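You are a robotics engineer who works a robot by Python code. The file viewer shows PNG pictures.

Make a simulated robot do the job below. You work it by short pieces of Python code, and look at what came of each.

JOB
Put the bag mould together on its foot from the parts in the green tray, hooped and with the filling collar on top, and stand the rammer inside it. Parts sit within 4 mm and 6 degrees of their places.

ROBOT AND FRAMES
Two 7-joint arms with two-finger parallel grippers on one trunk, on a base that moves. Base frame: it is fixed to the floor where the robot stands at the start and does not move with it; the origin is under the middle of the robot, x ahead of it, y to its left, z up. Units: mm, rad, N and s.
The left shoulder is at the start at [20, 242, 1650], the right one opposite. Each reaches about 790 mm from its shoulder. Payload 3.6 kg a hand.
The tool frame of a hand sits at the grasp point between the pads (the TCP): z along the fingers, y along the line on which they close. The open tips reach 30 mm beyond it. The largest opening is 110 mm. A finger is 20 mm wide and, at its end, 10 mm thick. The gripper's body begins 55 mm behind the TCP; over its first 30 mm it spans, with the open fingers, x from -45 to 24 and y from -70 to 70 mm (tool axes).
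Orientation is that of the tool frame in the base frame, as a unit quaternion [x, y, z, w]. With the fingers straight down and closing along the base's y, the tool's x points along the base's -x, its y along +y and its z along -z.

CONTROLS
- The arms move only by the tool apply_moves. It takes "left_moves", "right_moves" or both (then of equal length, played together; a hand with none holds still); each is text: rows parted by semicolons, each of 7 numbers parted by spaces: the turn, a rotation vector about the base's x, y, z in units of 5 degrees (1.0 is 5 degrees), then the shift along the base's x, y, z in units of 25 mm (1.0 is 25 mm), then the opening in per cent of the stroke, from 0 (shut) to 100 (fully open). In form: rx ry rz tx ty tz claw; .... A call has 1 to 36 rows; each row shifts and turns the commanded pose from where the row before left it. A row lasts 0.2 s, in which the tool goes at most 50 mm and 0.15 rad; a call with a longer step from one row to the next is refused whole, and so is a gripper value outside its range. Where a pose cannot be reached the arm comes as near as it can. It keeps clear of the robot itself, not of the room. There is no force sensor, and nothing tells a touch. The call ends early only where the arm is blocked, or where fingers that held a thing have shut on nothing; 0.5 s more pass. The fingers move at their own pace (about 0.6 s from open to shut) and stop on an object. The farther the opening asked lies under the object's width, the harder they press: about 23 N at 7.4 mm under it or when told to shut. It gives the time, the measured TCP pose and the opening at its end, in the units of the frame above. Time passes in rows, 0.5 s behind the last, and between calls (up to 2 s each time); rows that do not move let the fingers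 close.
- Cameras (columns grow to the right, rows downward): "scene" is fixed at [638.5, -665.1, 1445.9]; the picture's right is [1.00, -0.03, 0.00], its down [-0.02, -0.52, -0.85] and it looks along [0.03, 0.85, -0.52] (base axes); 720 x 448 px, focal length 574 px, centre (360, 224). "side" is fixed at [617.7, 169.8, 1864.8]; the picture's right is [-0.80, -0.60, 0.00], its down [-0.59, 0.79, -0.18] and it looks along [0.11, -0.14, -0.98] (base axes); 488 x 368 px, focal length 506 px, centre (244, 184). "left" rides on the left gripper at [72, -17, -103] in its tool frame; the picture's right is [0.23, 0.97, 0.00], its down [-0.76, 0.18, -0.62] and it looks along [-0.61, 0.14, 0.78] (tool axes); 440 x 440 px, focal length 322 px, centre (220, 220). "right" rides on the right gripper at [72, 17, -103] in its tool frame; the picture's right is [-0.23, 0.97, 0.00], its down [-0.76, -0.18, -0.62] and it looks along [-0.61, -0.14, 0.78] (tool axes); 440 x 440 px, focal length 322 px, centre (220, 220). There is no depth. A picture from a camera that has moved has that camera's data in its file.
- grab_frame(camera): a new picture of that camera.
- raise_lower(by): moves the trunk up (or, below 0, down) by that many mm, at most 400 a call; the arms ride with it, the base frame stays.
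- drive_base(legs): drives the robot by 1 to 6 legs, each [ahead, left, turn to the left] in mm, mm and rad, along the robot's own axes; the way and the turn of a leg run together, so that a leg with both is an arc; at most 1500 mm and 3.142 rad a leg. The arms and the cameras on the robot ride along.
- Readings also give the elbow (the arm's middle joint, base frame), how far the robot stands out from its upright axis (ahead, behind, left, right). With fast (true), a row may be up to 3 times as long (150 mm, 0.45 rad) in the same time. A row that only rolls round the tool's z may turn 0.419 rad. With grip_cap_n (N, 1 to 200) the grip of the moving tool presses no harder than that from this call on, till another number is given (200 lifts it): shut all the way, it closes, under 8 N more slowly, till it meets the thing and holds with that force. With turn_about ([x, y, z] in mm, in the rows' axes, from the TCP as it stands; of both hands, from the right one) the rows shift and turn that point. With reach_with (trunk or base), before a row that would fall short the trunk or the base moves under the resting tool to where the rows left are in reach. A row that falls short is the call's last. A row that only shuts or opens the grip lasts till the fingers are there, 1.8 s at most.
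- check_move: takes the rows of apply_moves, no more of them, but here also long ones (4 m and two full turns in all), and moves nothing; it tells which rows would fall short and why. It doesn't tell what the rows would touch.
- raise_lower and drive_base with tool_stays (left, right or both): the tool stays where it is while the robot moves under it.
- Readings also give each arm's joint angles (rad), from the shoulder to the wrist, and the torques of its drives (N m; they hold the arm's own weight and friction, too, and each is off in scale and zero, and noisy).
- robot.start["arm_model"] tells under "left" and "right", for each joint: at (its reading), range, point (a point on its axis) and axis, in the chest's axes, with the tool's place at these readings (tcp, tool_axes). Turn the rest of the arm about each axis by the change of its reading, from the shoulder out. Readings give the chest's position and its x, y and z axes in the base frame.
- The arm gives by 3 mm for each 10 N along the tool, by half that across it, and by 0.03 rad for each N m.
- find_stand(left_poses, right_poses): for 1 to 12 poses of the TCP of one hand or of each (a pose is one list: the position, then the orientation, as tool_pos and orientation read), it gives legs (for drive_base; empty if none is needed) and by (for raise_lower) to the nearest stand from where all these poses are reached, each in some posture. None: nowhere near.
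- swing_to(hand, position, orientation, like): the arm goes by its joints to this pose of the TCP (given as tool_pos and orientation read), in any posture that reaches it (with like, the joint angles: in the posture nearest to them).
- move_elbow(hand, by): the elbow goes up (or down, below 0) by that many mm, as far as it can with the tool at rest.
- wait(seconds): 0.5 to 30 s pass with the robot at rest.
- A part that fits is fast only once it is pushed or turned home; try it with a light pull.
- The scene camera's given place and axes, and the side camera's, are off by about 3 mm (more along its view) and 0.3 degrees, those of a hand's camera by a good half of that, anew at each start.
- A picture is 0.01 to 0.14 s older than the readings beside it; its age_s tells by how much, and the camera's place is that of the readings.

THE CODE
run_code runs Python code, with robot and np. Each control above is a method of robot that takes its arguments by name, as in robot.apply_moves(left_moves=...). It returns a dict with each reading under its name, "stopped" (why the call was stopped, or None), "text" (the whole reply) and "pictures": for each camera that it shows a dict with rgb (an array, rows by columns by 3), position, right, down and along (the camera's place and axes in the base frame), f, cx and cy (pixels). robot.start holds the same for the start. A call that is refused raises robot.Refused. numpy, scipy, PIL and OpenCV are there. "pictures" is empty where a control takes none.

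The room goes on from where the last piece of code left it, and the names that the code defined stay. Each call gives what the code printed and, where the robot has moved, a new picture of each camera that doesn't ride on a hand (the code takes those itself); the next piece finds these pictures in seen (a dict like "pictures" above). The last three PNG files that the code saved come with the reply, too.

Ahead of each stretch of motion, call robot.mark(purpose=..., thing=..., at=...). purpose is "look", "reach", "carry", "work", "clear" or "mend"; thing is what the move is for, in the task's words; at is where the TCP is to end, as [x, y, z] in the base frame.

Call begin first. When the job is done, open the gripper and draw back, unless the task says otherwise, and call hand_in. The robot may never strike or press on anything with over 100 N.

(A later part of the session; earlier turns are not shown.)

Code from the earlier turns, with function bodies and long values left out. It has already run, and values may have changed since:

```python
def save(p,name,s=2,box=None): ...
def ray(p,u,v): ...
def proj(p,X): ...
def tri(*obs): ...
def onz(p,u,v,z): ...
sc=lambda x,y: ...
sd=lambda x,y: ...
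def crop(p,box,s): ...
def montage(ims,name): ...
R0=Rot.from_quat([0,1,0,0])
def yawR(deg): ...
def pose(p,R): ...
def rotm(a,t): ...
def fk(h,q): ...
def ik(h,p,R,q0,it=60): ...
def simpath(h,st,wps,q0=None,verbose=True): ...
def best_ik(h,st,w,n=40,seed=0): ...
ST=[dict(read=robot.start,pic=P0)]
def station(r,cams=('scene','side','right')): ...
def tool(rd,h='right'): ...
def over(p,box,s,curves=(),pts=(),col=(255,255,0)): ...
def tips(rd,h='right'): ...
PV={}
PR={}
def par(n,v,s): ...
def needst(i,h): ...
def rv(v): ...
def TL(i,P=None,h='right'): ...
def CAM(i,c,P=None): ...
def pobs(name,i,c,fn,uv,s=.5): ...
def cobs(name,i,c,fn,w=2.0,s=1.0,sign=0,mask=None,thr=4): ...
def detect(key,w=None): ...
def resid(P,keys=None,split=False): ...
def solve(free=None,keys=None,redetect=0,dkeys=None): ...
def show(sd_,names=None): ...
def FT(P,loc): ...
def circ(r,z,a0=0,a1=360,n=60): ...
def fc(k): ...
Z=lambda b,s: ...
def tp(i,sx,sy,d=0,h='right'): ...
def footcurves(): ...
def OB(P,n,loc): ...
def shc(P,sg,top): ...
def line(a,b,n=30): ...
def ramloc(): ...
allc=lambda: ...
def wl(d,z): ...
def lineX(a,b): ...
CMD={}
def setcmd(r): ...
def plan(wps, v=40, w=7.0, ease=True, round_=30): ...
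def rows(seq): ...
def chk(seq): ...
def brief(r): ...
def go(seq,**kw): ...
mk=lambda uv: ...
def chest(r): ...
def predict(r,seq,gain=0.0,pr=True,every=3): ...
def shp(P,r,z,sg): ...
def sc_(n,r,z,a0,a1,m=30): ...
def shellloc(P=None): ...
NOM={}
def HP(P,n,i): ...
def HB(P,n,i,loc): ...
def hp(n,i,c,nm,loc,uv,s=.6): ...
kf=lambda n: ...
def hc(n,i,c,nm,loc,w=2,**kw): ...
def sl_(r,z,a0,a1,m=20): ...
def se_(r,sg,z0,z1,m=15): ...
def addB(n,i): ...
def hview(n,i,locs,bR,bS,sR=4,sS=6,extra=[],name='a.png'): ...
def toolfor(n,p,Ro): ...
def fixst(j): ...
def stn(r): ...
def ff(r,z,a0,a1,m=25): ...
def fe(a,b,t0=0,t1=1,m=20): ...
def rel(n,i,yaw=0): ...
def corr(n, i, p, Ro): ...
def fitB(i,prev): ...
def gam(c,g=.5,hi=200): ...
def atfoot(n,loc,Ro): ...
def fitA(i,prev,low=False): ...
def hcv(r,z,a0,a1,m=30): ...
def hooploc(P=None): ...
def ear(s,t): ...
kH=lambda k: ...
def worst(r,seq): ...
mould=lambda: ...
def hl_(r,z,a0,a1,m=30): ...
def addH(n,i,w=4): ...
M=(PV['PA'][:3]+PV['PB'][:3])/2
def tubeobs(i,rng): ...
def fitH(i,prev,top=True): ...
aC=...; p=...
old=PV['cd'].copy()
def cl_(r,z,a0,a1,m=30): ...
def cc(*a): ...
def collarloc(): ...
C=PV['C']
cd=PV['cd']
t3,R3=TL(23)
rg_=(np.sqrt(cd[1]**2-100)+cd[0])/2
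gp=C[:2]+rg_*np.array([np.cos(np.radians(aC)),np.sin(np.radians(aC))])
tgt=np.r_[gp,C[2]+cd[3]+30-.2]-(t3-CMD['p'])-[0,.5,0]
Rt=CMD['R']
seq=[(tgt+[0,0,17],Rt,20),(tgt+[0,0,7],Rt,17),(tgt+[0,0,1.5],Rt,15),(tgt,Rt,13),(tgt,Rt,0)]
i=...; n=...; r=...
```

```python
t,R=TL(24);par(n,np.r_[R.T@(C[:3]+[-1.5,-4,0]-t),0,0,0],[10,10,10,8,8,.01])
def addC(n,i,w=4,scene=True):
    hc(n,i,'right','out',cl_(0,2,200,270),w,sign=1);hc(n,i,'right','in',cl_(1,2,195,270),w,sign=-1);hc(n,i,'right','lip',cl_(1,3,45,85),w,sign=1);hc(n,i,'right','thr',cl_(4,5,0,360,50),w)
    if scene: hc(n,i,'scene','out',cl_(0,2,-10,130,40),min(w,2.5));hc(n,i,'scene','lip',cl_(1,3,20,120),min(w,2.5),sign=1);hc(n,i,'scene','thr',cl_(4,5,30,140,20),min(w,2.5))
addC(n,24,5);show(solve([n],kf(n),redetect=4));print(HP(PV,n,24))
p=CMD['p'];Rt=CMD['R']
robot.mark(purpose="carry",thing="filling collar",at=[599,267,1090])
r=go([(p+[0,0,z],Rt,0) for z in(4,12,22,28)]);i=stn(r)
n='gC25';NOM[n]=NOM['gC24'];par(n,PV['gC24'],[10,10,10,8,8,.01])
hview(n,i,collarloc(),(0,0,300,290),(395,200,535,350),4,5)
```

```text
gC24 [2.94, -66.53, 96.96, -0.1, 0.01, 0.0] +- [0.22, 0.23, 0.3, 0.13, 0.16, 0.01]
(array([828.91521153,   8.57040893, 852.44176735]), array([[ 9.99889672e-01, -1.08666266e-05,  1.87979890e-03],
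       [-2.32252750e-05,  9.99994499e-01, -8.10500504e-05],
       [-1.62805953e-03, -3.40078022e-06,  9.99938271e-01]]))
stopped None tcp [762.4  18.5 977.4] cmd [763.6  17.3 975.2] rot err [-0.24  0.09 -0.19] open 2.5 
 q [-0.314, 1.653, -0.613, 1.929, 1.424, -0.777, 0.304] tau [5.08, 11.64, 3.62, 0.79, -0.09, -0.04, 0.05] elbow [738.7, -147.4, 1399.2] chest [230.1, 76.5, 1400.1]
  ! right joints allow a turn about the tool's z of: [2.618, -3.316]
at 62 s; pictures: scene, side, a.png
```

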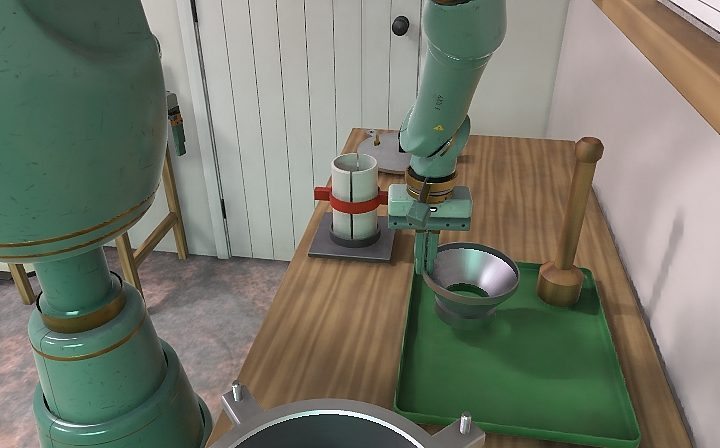

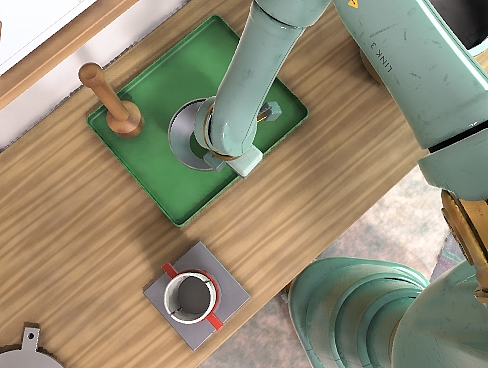

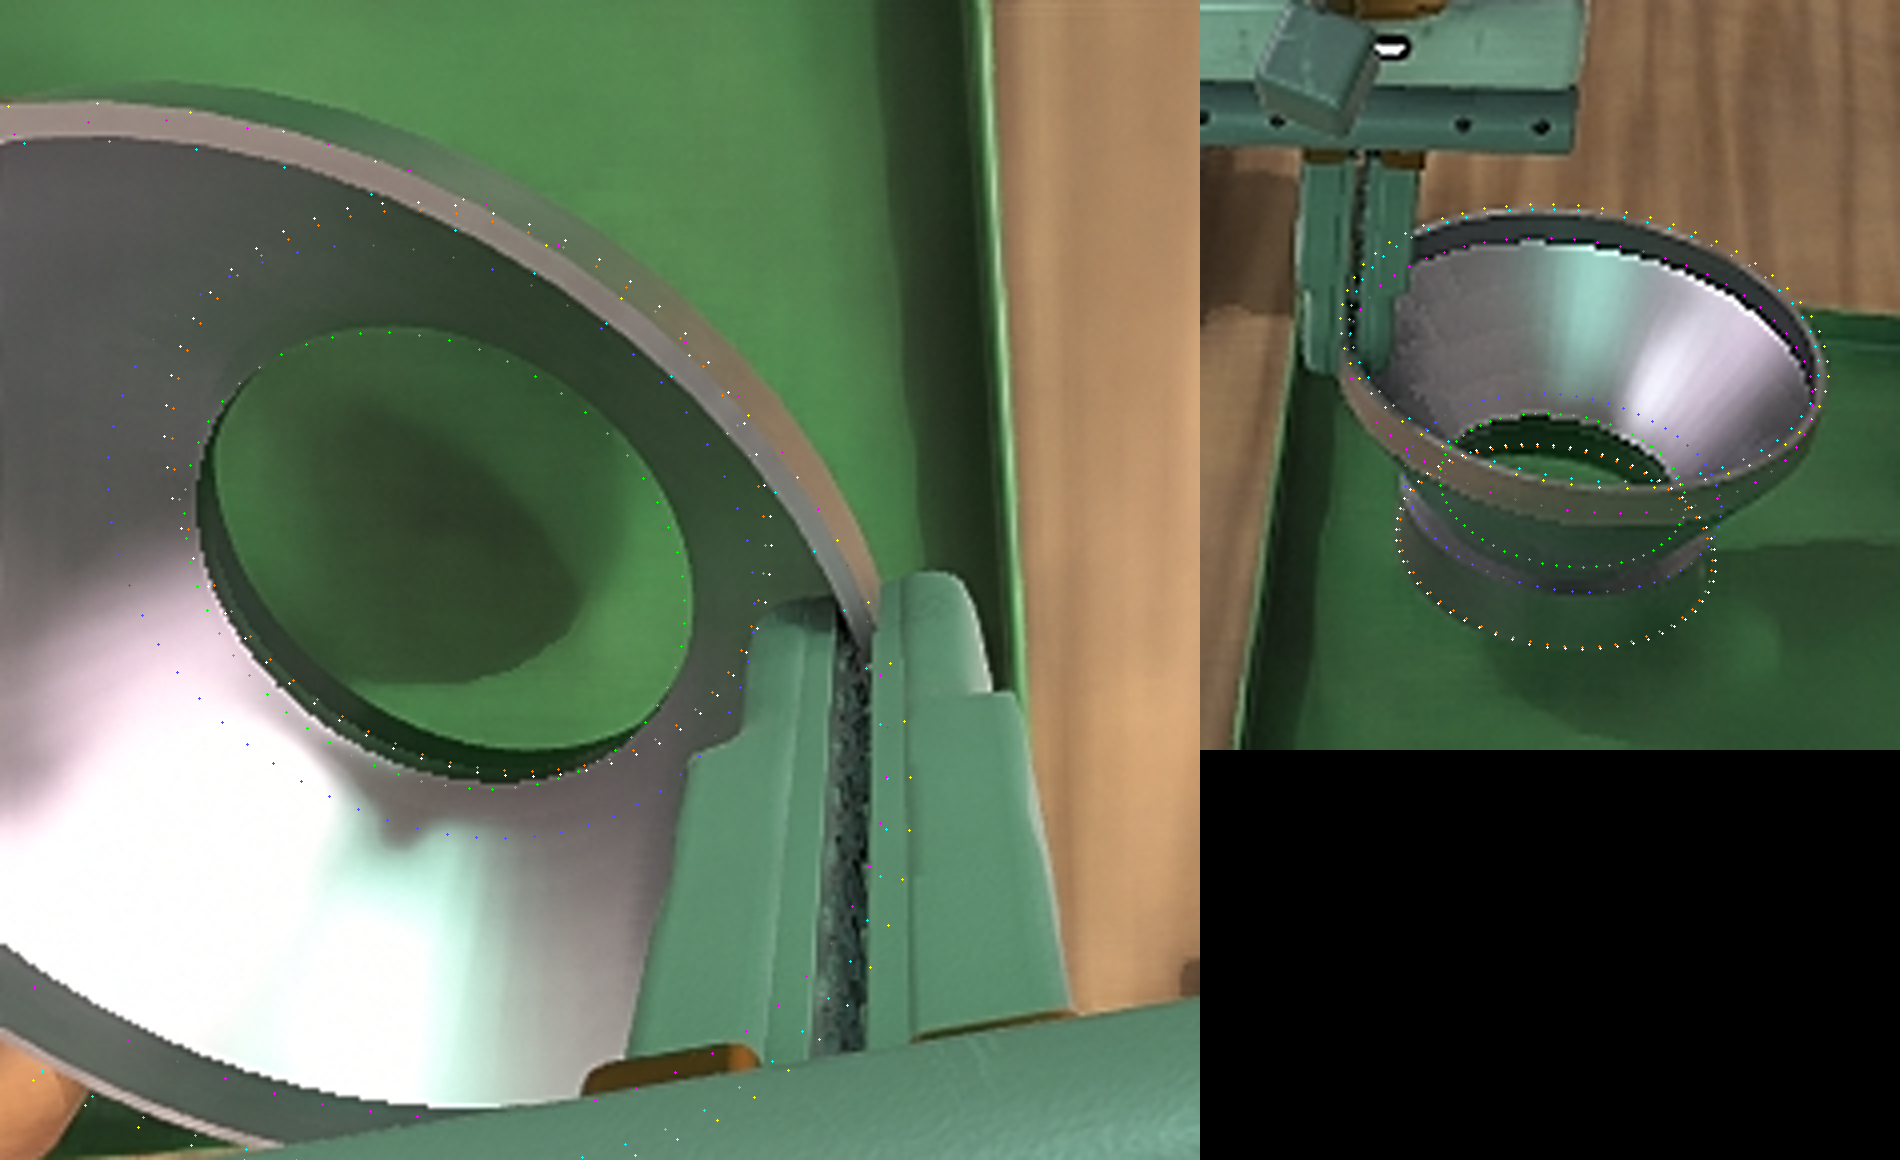

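```python
PV['cd'][8]=44
addC(n,25,4);show(solve([n,'n_right25'],kf(n),redetect=4));print(HP(PV,n,25))
hview(n,25,collarloc(),(0,0,300,290),(395,200,535,350),4,5,name='b.png')
RC=rv([0,0,0])
pt,Rt=toolfor(n,M+[0,0,148],RC);print(pt,(Rt*R0.inv()).as_euler('xyz',degrees=True))
Rc=CMD['R']
seq=plan([([745,40,1040],Rc,0),([690,120,1122],Rt,0),(pt+[20,-35,30],Rt,0),(pt+[0,0,26],Rt,0),(pt+[0,0,9],Rt,0)],v=26,round_=22)
worst(r,seq);print(np.round([s[0] for s in seq]))
robot.mark(purpose="carry",thing="filling collar",at=(pt+[0,0,-18]).tolist())
if chk(seq):
    r=go(seq);i=stn(r)
    n=f'gC{i}';NOM[n]=NOM['gC24'];par(n,PV['gC25'],[3,3,3,3,3,.01])
    fixed=lambda:footcurves()[5:]+footcurves()[:2]+[OB(PV,'PH',x) for x in hooploc()[:1]]+[OB(PV,k,shellloc()[2]) for k in('PA','PB')]
    hview(n,i,collarloc(),(0,0,300,290),(295,90,425,275),4,5,extra=fixed())
```

```text
gC25 [3.18, -64.92, 98.38, -1.39, 0.08, 0.0] +- [0.24, 0.24, 0.32, 0.14, 0.16, 0.01]
n_right25 [-0.41, -0.04, -0.37, 0.0, 0.01, -0.0] +- [0.43, 0.48, 0.38, 0.06, 0.06, 0.06]
(array([825.68165193,   8.50975108, 878.01997755]), array([[ 0.99952673,  0.00123525,  0.02900771],
       [-0.00124203,  0.99997143, -0.00227896],
       [-0.02886426,  0.00228412,  0.9995764 ]]))
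[ 599.45549826  267.07171243 1107.29486447] [-1.46665177  0.11910093 84.99180421]
worst shelf room [108, 110, 113, 116, 117, 117, 115, 113, 110, 106, 105, 106, 110, 116, 124, 129, 130]
[[ 761.   20.  983.]
 [ 756.   26. 1001.]
 [ 749.   35. 1024.]
 [ 741.   46. 1045.]
 [ 730.   61. 1062.]
 [ 719.   77. 1078.]
 [ 708.   94. 1095.]
 [ 697.  110. 1111.]
 [ 685.  128. 1122.]
 [ 672.  149. 1126.]
 [ 658.  171. 1129.]
 [ 645.  192. 1132.]
 [ 631.  214. 1135.]
 [ 618.  235. 1136.]
 [ 606.  256. 1133.]
 [ 599.  267. 1125.]
 [ 599.  267. 1116.]]
17 rows: every row is in reach
stopped None tcp [ 600.4  266.3 1117.6] cmd [ 599.5  267.1 1116.3] rot err [-0.3   0.01 -0.35] open 2.5 
 q [-1.028, 2.484, 0.579, 2.154, 1.84, -0.981, 1.143] tau [13.26, 1.81, 4.25, -0.43, -0.07, -0.11, 0.06] elbow [720.3, 98.4, 1504.9] chest [231.4, 76.3, 1398.9]
  ! right joints allow a turn about the tool's z of: [1.92, -4.189]
at 66 s; pictures: scene, side, b.png, a.png
```

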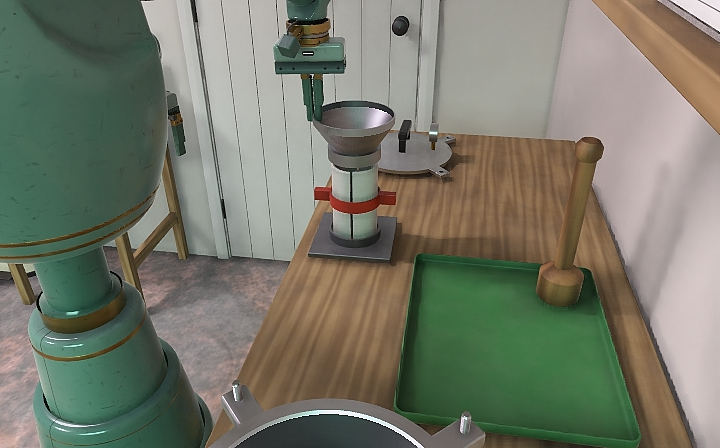

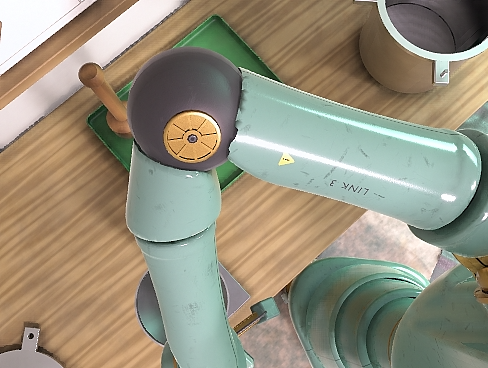

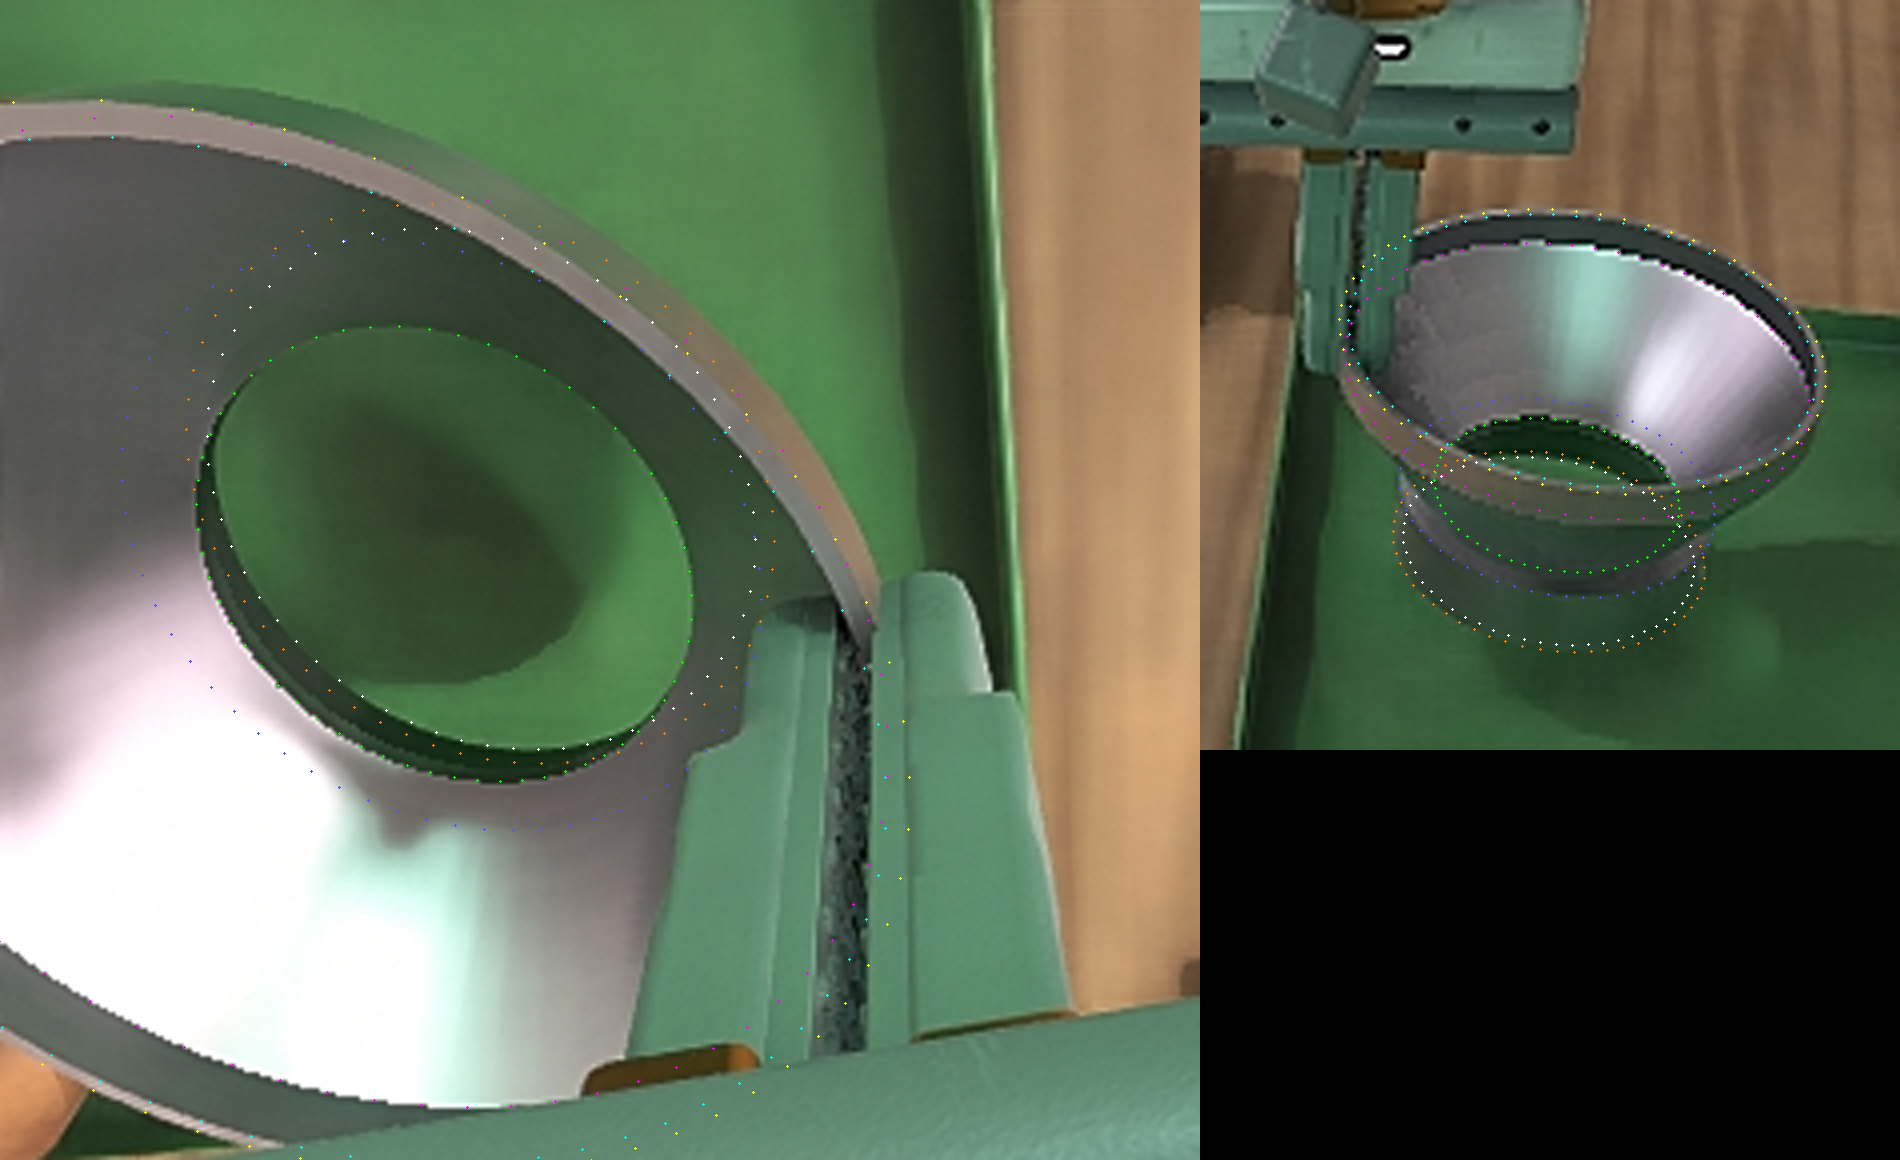

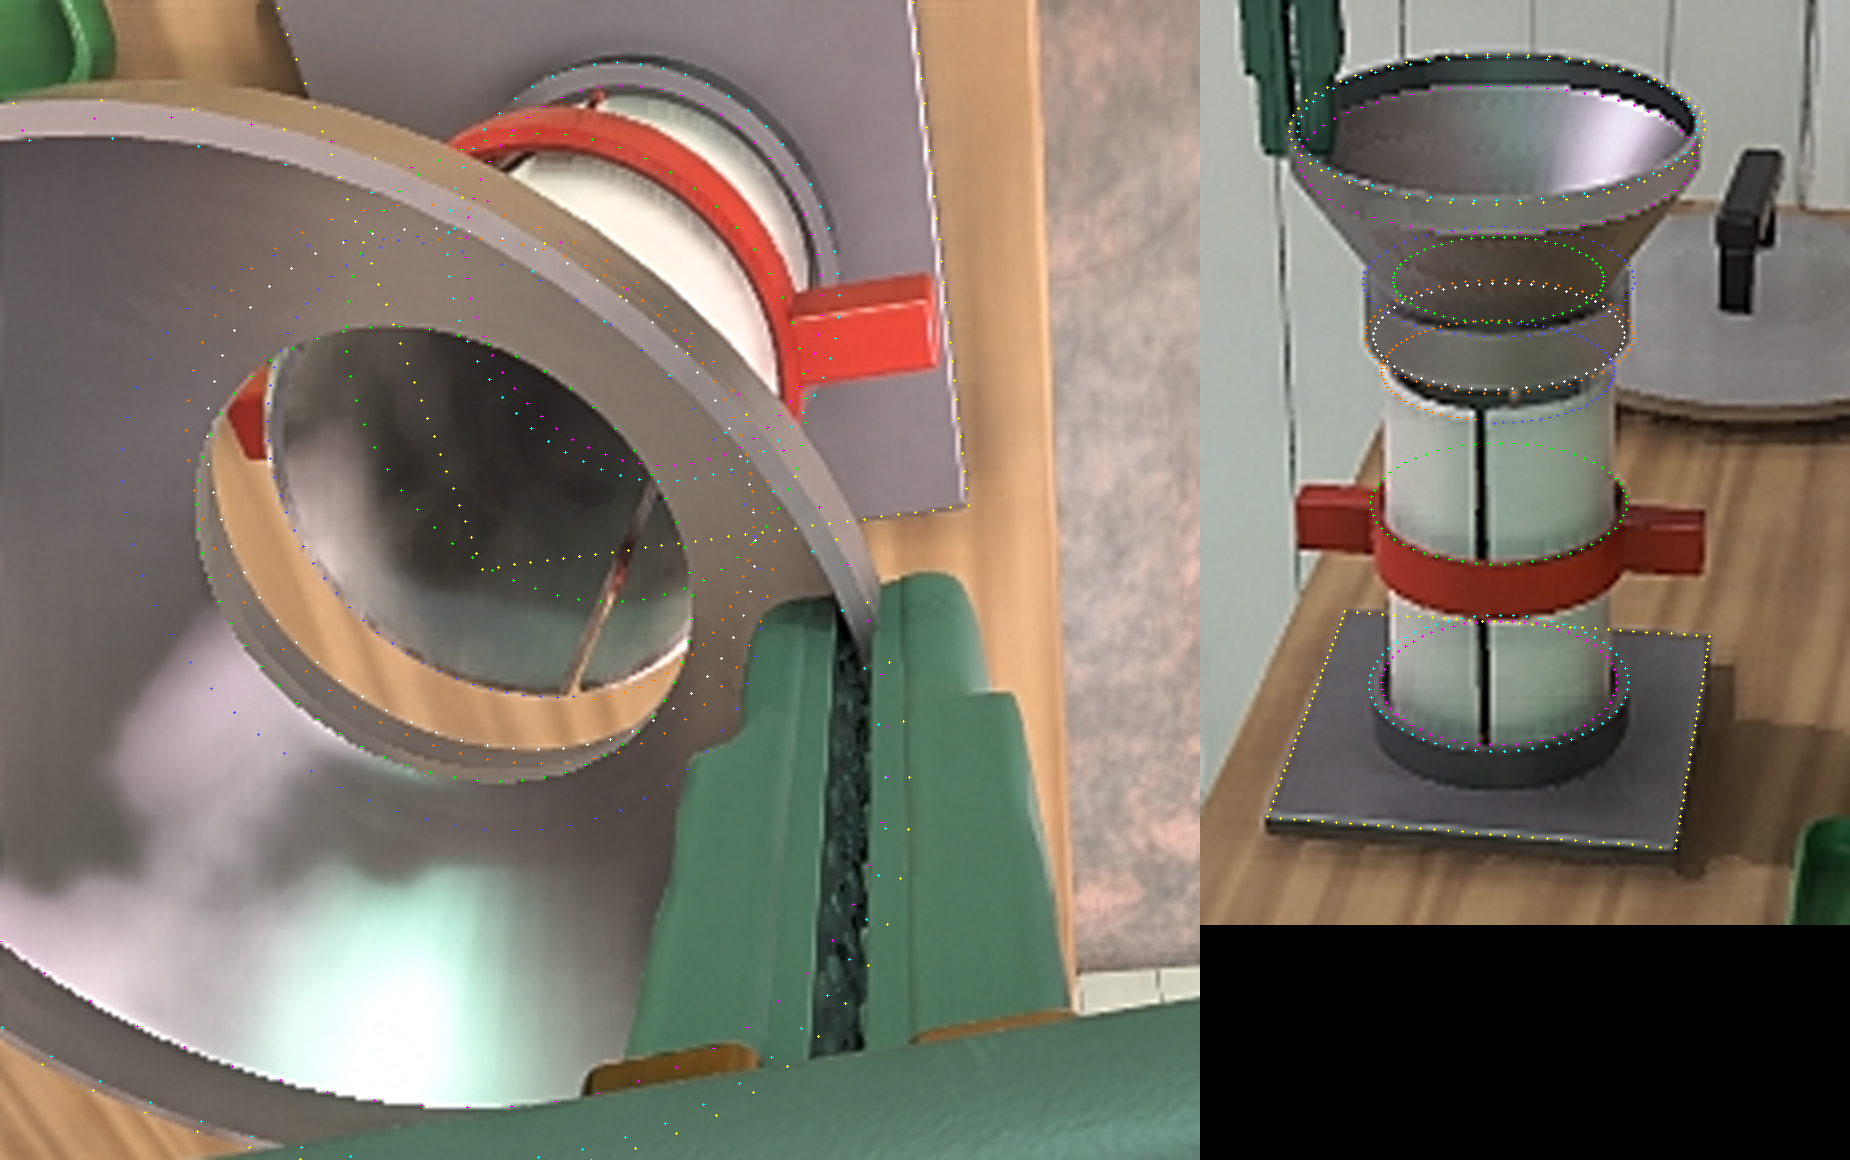

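```python
def fitC(i,prev,top=True):
    n=f'gC{i}';NOM[n]=NOM['gC24'];par(n,PV[prev],[3,3,3,3,3,.01]);addC(n,i,4,False)
    hc(n,i,'scene','out',cl_(0,2,-10,130,40),2);hc(n,i,'scene','lip',cl_(1,3,20,120),2,sign=1)
    if top:
        hc(n,i,'right','bin',cl_(8,0,20,100),3)
        cobs('PBtout',i,'right',sc_('PB',3,2,25,80),4)
    cobs('e14',i,'right',fe('c1','c4',.1,.35,10),5);cobs('e34',i,'right',fe('c3','c4',.82,.97,8),5);cobs('Rin',i,'right',ff(2,3,200,265,20),3,sign=-1);cobs('e23',i,'right',fe('c2','c3',.02,.13,6),4)
    show(solve([n,f'n_right{i}'],lambda k:k[1]==i,redetect=3));rel(n,i,-PV['foot'][3]);print('rel tube',HP(PV,n,i)[0]-M)
    hview(n,i,collarloc(),(0,0,300,290),(295,90,425,275),4,5,extra=fixed());return n
n=fitC(i,'gC25')
e=HP(PV,n,i)[0]-M
p=CMD['p']-np.r_[e[:2],0];Rt=CMD['R']
seq=[(p+[0,0,-z],Rt,0) for z in(3,8,13,17,20)];chk(seq)
chk(seq+[(p+[0,0,-z],Rt,0) for z in(25,30,35)])
```

```text
gC26 [3.16, -65.22, 98.38, -1.19, 0.01, 0.0] +- [0.21, 0.2, 0.29, 0.12, 0.14, 0.01]
n_right26 [-0.2, 0.24, 0.56, -0.01, 0.01, 0.0] +- [0.28, 0.3, 0.27, 0.05, 0.05, 0.06]
rel foot [  1.22  -0.77 162.77] rot [-0.   -0.17 -0.33]
rel tube [  0.65611542  -0.81015369 159.41780303]
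5 rows: every row is in reach
8 rows: every row is in reach
at 66 s; pictures: scene, side, a.png
```

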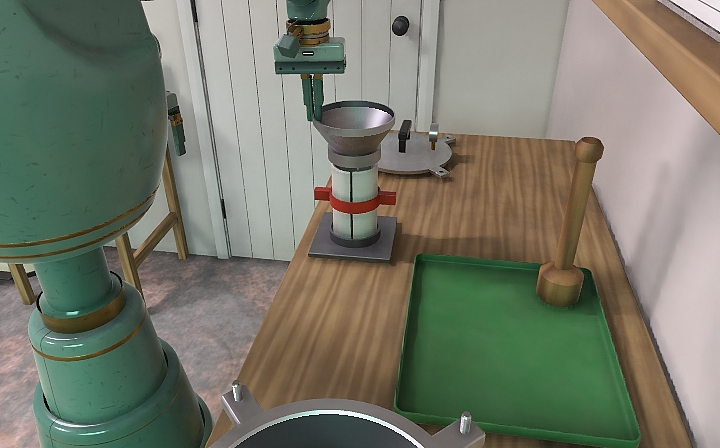

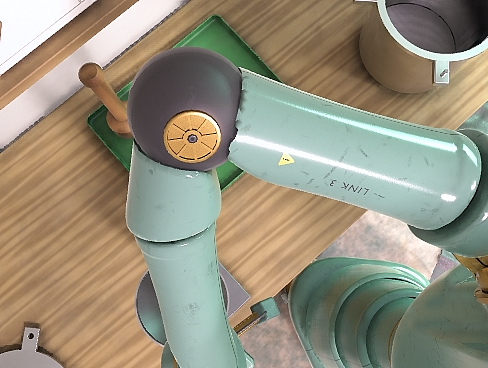

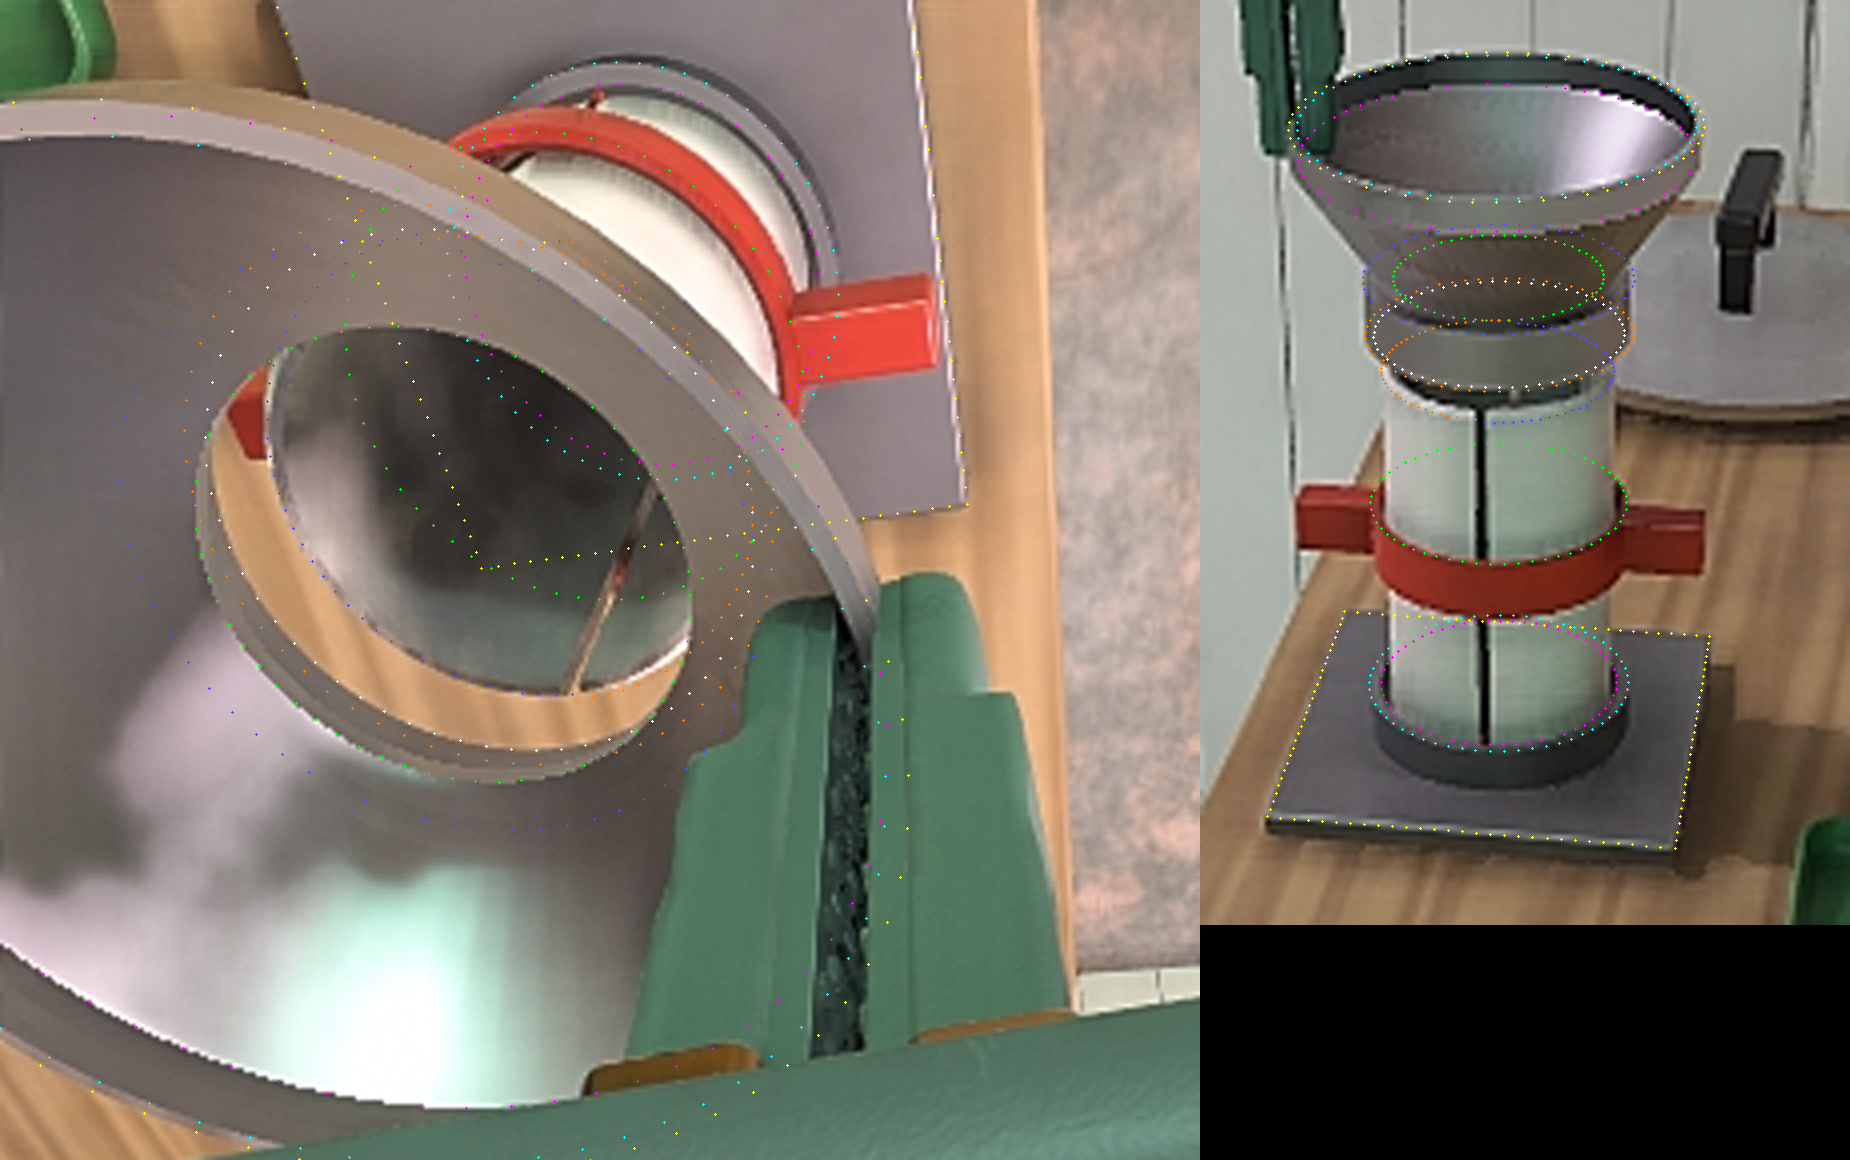

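```python
r=go(seq);i=stn(r);n=fitC(i,n,False)
t,R=HP(PV,n,i);e=t-M
if np.linalg.norm(e[:2])<1.8 and np.degrees(np.arccos(min(1,R[2,2])))<1.5 and e[2]<143:
    p=CMD['p']-np.r_[e[:2]*.6,0];dz=e[2]-127+1
    r=go([(p+[0,0,-z*dz],Rt,0) for z in(.25,.6,.87,1)]);i=stn(r);n=fitC(i,n,False)
```

```text
stopped None tcp [ 597.5  267.8 1096.7] cmd [ 598.8  267.9 1096.3] rot err [-0.31 -0.15 -0.35] open 2.5 
 q [-1.091, 2.512, 0.572, 2.131, 1.766, -0.941, 1.178] tau [13.02, 1.52, 4.64, -0.42, 0.07, -0.01, 0.0] elbow [719.0, 107.6, 1491.6] chest [231.3, 76.3, 1398.9]
  ! right joints allow a turn about the tool's z of: [1.745, -4.189]
gC27 [3.22, -65.63, 98.16, -0.87, 0.06, 0.0] +- [0.3, 0.25, 0.35, 0.16, 0.2, 0.01]
n_right27 [-0.22, -0.08, 0.16, -0.0, -0.0, -0.0] +- [0.28, 0.31, 0.3, 0.06, 0.05, 0.06]
rel foot [ -0.57  -0.3  141.86] rot [-0.23 -0.66 -0.41]
rel tube [ -1.13729618  -0.3480862  138.50460398]
stopped None tcp [ 597.9  268.7 1088.5] cmd [ 599.5  268.1 1083.8] rot err [-0.31 -0.31 -0.59] open 2.4 
 q [-1.115, 2.522, 0.569, 2.114, 1.744, -0.929, 1.187] tau [9.96, 1.96, 2.49, -1.72, -0.44, -0.11, -0.06] elbow [718.7, 114.5, 1486.4] chest [229.3, 76.1, 1400.3]
  ! right joints allow a turn about the tool's z of: [1.745, -4.189]
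gC28 [3.09, -66.38, 97.46, -0.26, -0.04, 0.0] +- [0.29, 0.27, 0.35, 0.17, 0.2, 0.01]
n_right28 [0.05, -0.62, -0.18, -0.03, -0.01, -0.0] +- [0.28, 0.31, 0.31, 0.06, 0.06, 0.06]
rel foot [  0.64  -0.59 134.28] rot [-0.22 -1.48 -0.48]
rel tube [ 7.15413456e-02 -6.34555088e-01  1.30924177e+02]
at 68 s; pictures: scene, side, a.png
```

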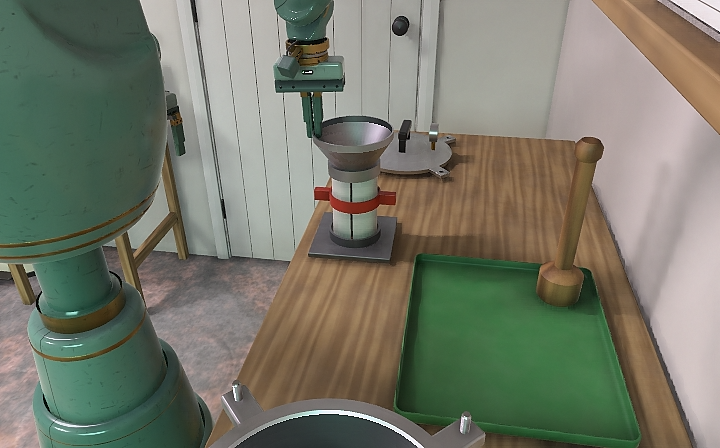

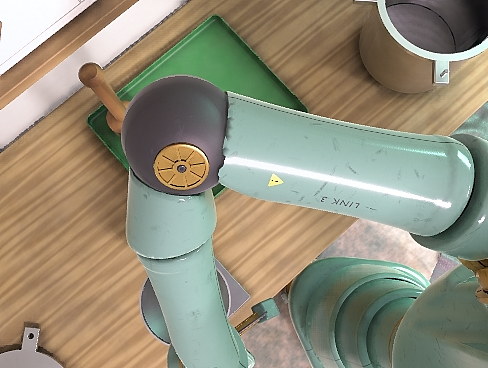

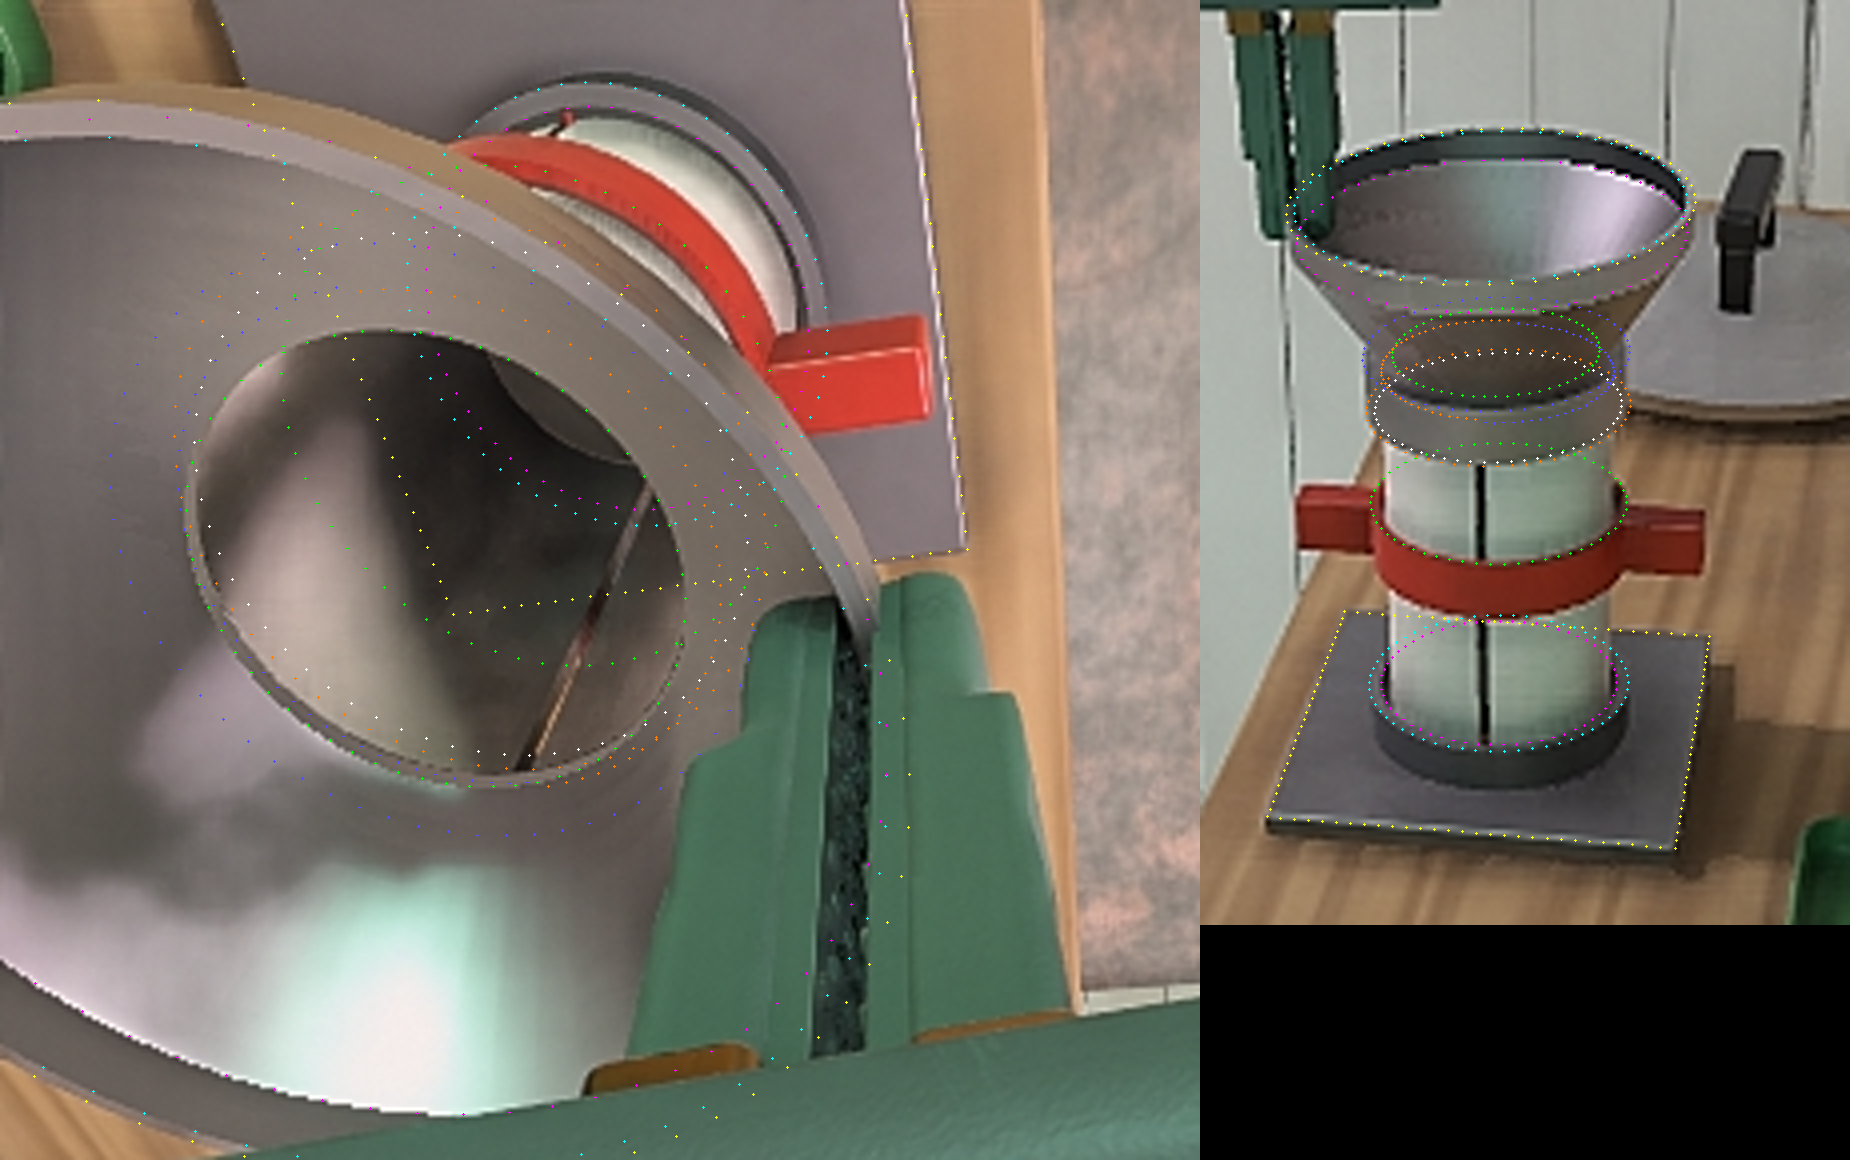

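```python
p=CMD['p']+[0,0,3];Rt=CMD['R']
robot.mark(purpose="clear",thing="filling collar",at=(p+[0,0,38]).tolist())
seq=[(p,Rt,0),(p,Rt,20),(p+[0,0,8],Rt,22),(p+[0,0,25],Rt,25),(p+[0,0,38],Rt,30)]
if chk(seq):
    r=go(seq);i=stn(r)
par('Rm',[993,68,853.7,0],[20,20,.5,.01]);par('rd',[34,45,13.5,57,20,260,12,275,240],6)
def ramprof(P): d=P['rd'];return [(d[0],0),(d[0],d[1]),(d[2],d[3]),(d[2],d[8]),(d[4],d[5]),(d[6],d[7])]
def ramloc(): return [circ(a,b) for a,b in ramprof(PV)]
def sil(cpos,o,ax,r,z0,z1,sg,m=15):
    v=cpos-o;v=v-ax*(v@ax);D_=np.linalg.norm(v);u=v/D_;w=np.cross(ax,u);c=r/D_
    return o+r*(c*u+sg*np.sqrt(1-c*c)*w)+np.linspace(z0,z1,m)[:,None]*ax
def rs(i,c,r,z0,z1,sg):
    cp=CAM(i,c)['position'];return lambda P:sil(cp,P['Rm'][:3],np.array([0,0,1.]),P['rd'][r],z0,z1,sg)
def rc(r,z,a0,a1,m=25): return lambda P:OB(P,'Rm',circ(P['rd'][r],P['rd'][z] if z else 0,a0,a1,m))
for sg in(-1,1):
    cobs(f'ram sh{sg}',20,'scene',rs(20,'scene',2,70,225,sg),3);cobs(f'ram hd{sg}',20,'scene',rs(20,'scene',0,3,40,sg),3);cobs(f'ram sh{sg}',0,'side',rs(0,'side',2,100,200,sg),2.5)
    cobs(f'ram sh{sg}',3,'right',rs(3,'right',2,85,105,sg),3)
cobs('ram bot',20,'scene',rc(0,0,180,310),3);cobs('ram bot',0,'side',rc(0,0,100,230),2.5);cobs('ram top',20,'scene',rc(6,7,20,110,10),2.5);cobs('ram sho',20,'scene',rc(0,1,190,300),2.5);cobs('ram sho',3,'right',rc(0,1,5,50,12),3)
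cobs('ram knob',0,'side',rc(4,5,-60,60),2.5)
show(solve(['Rm','rd'],kf('ram'),redetect=4))
cv_=[OB(PV,'Rm',x) for x in ramloc()]
montage([over(CAM(20,'scene'),(520,125,620,315),6,cv_),over(CAM(0,'side'),(70,55,155,145),8,cv_)],'b.png')
par('PC',np.r_[M[:2],M[2]+130,0],5)
cv_=[OB(PV,'PC',x) for x in collarloc()]
montage([over(CAM(i,'right'),(0,0,300,290),4,cv_),over(CAM(i,'scene'),(295,90,425,275),5,cv_)],'a.png')
```

```text
5 rows: every row is in reach
stopped None tcp [ 597.8  267.1 1126.1] cmd [ 599.5  268.1 1124.8] rot err [-0.24 -0.39  0.06] open 33.7 
 q [-1.0, 2.491, 0.583, 2.164, 1.869, -0.995, 1.136] tau [11.39, 2.69, 4.13, -0.99, 0.11, -0.09, -0.02] elbow [719.2, 95.4, 1511.1] chest [230.2, 76.0, 1398.7]
  ! right joints allow a turn about the tool's z of: [1.92, -4.189]
Rm [993.06, 68.68, 854.43, -0.0] +- [0.16, 0.29, 0.4, 0.01]
rd [33.73, 42.95, 13.55, 57.0, 18.74, 261.63, 11.27, 272.97, 240.0] +- [0.2, 0.55, 0.15, 6.0, 1.23, 2.77, 4.95, 2.23, 6.0]
at 70 s; pictures: scene, side, b.png, a.png
```

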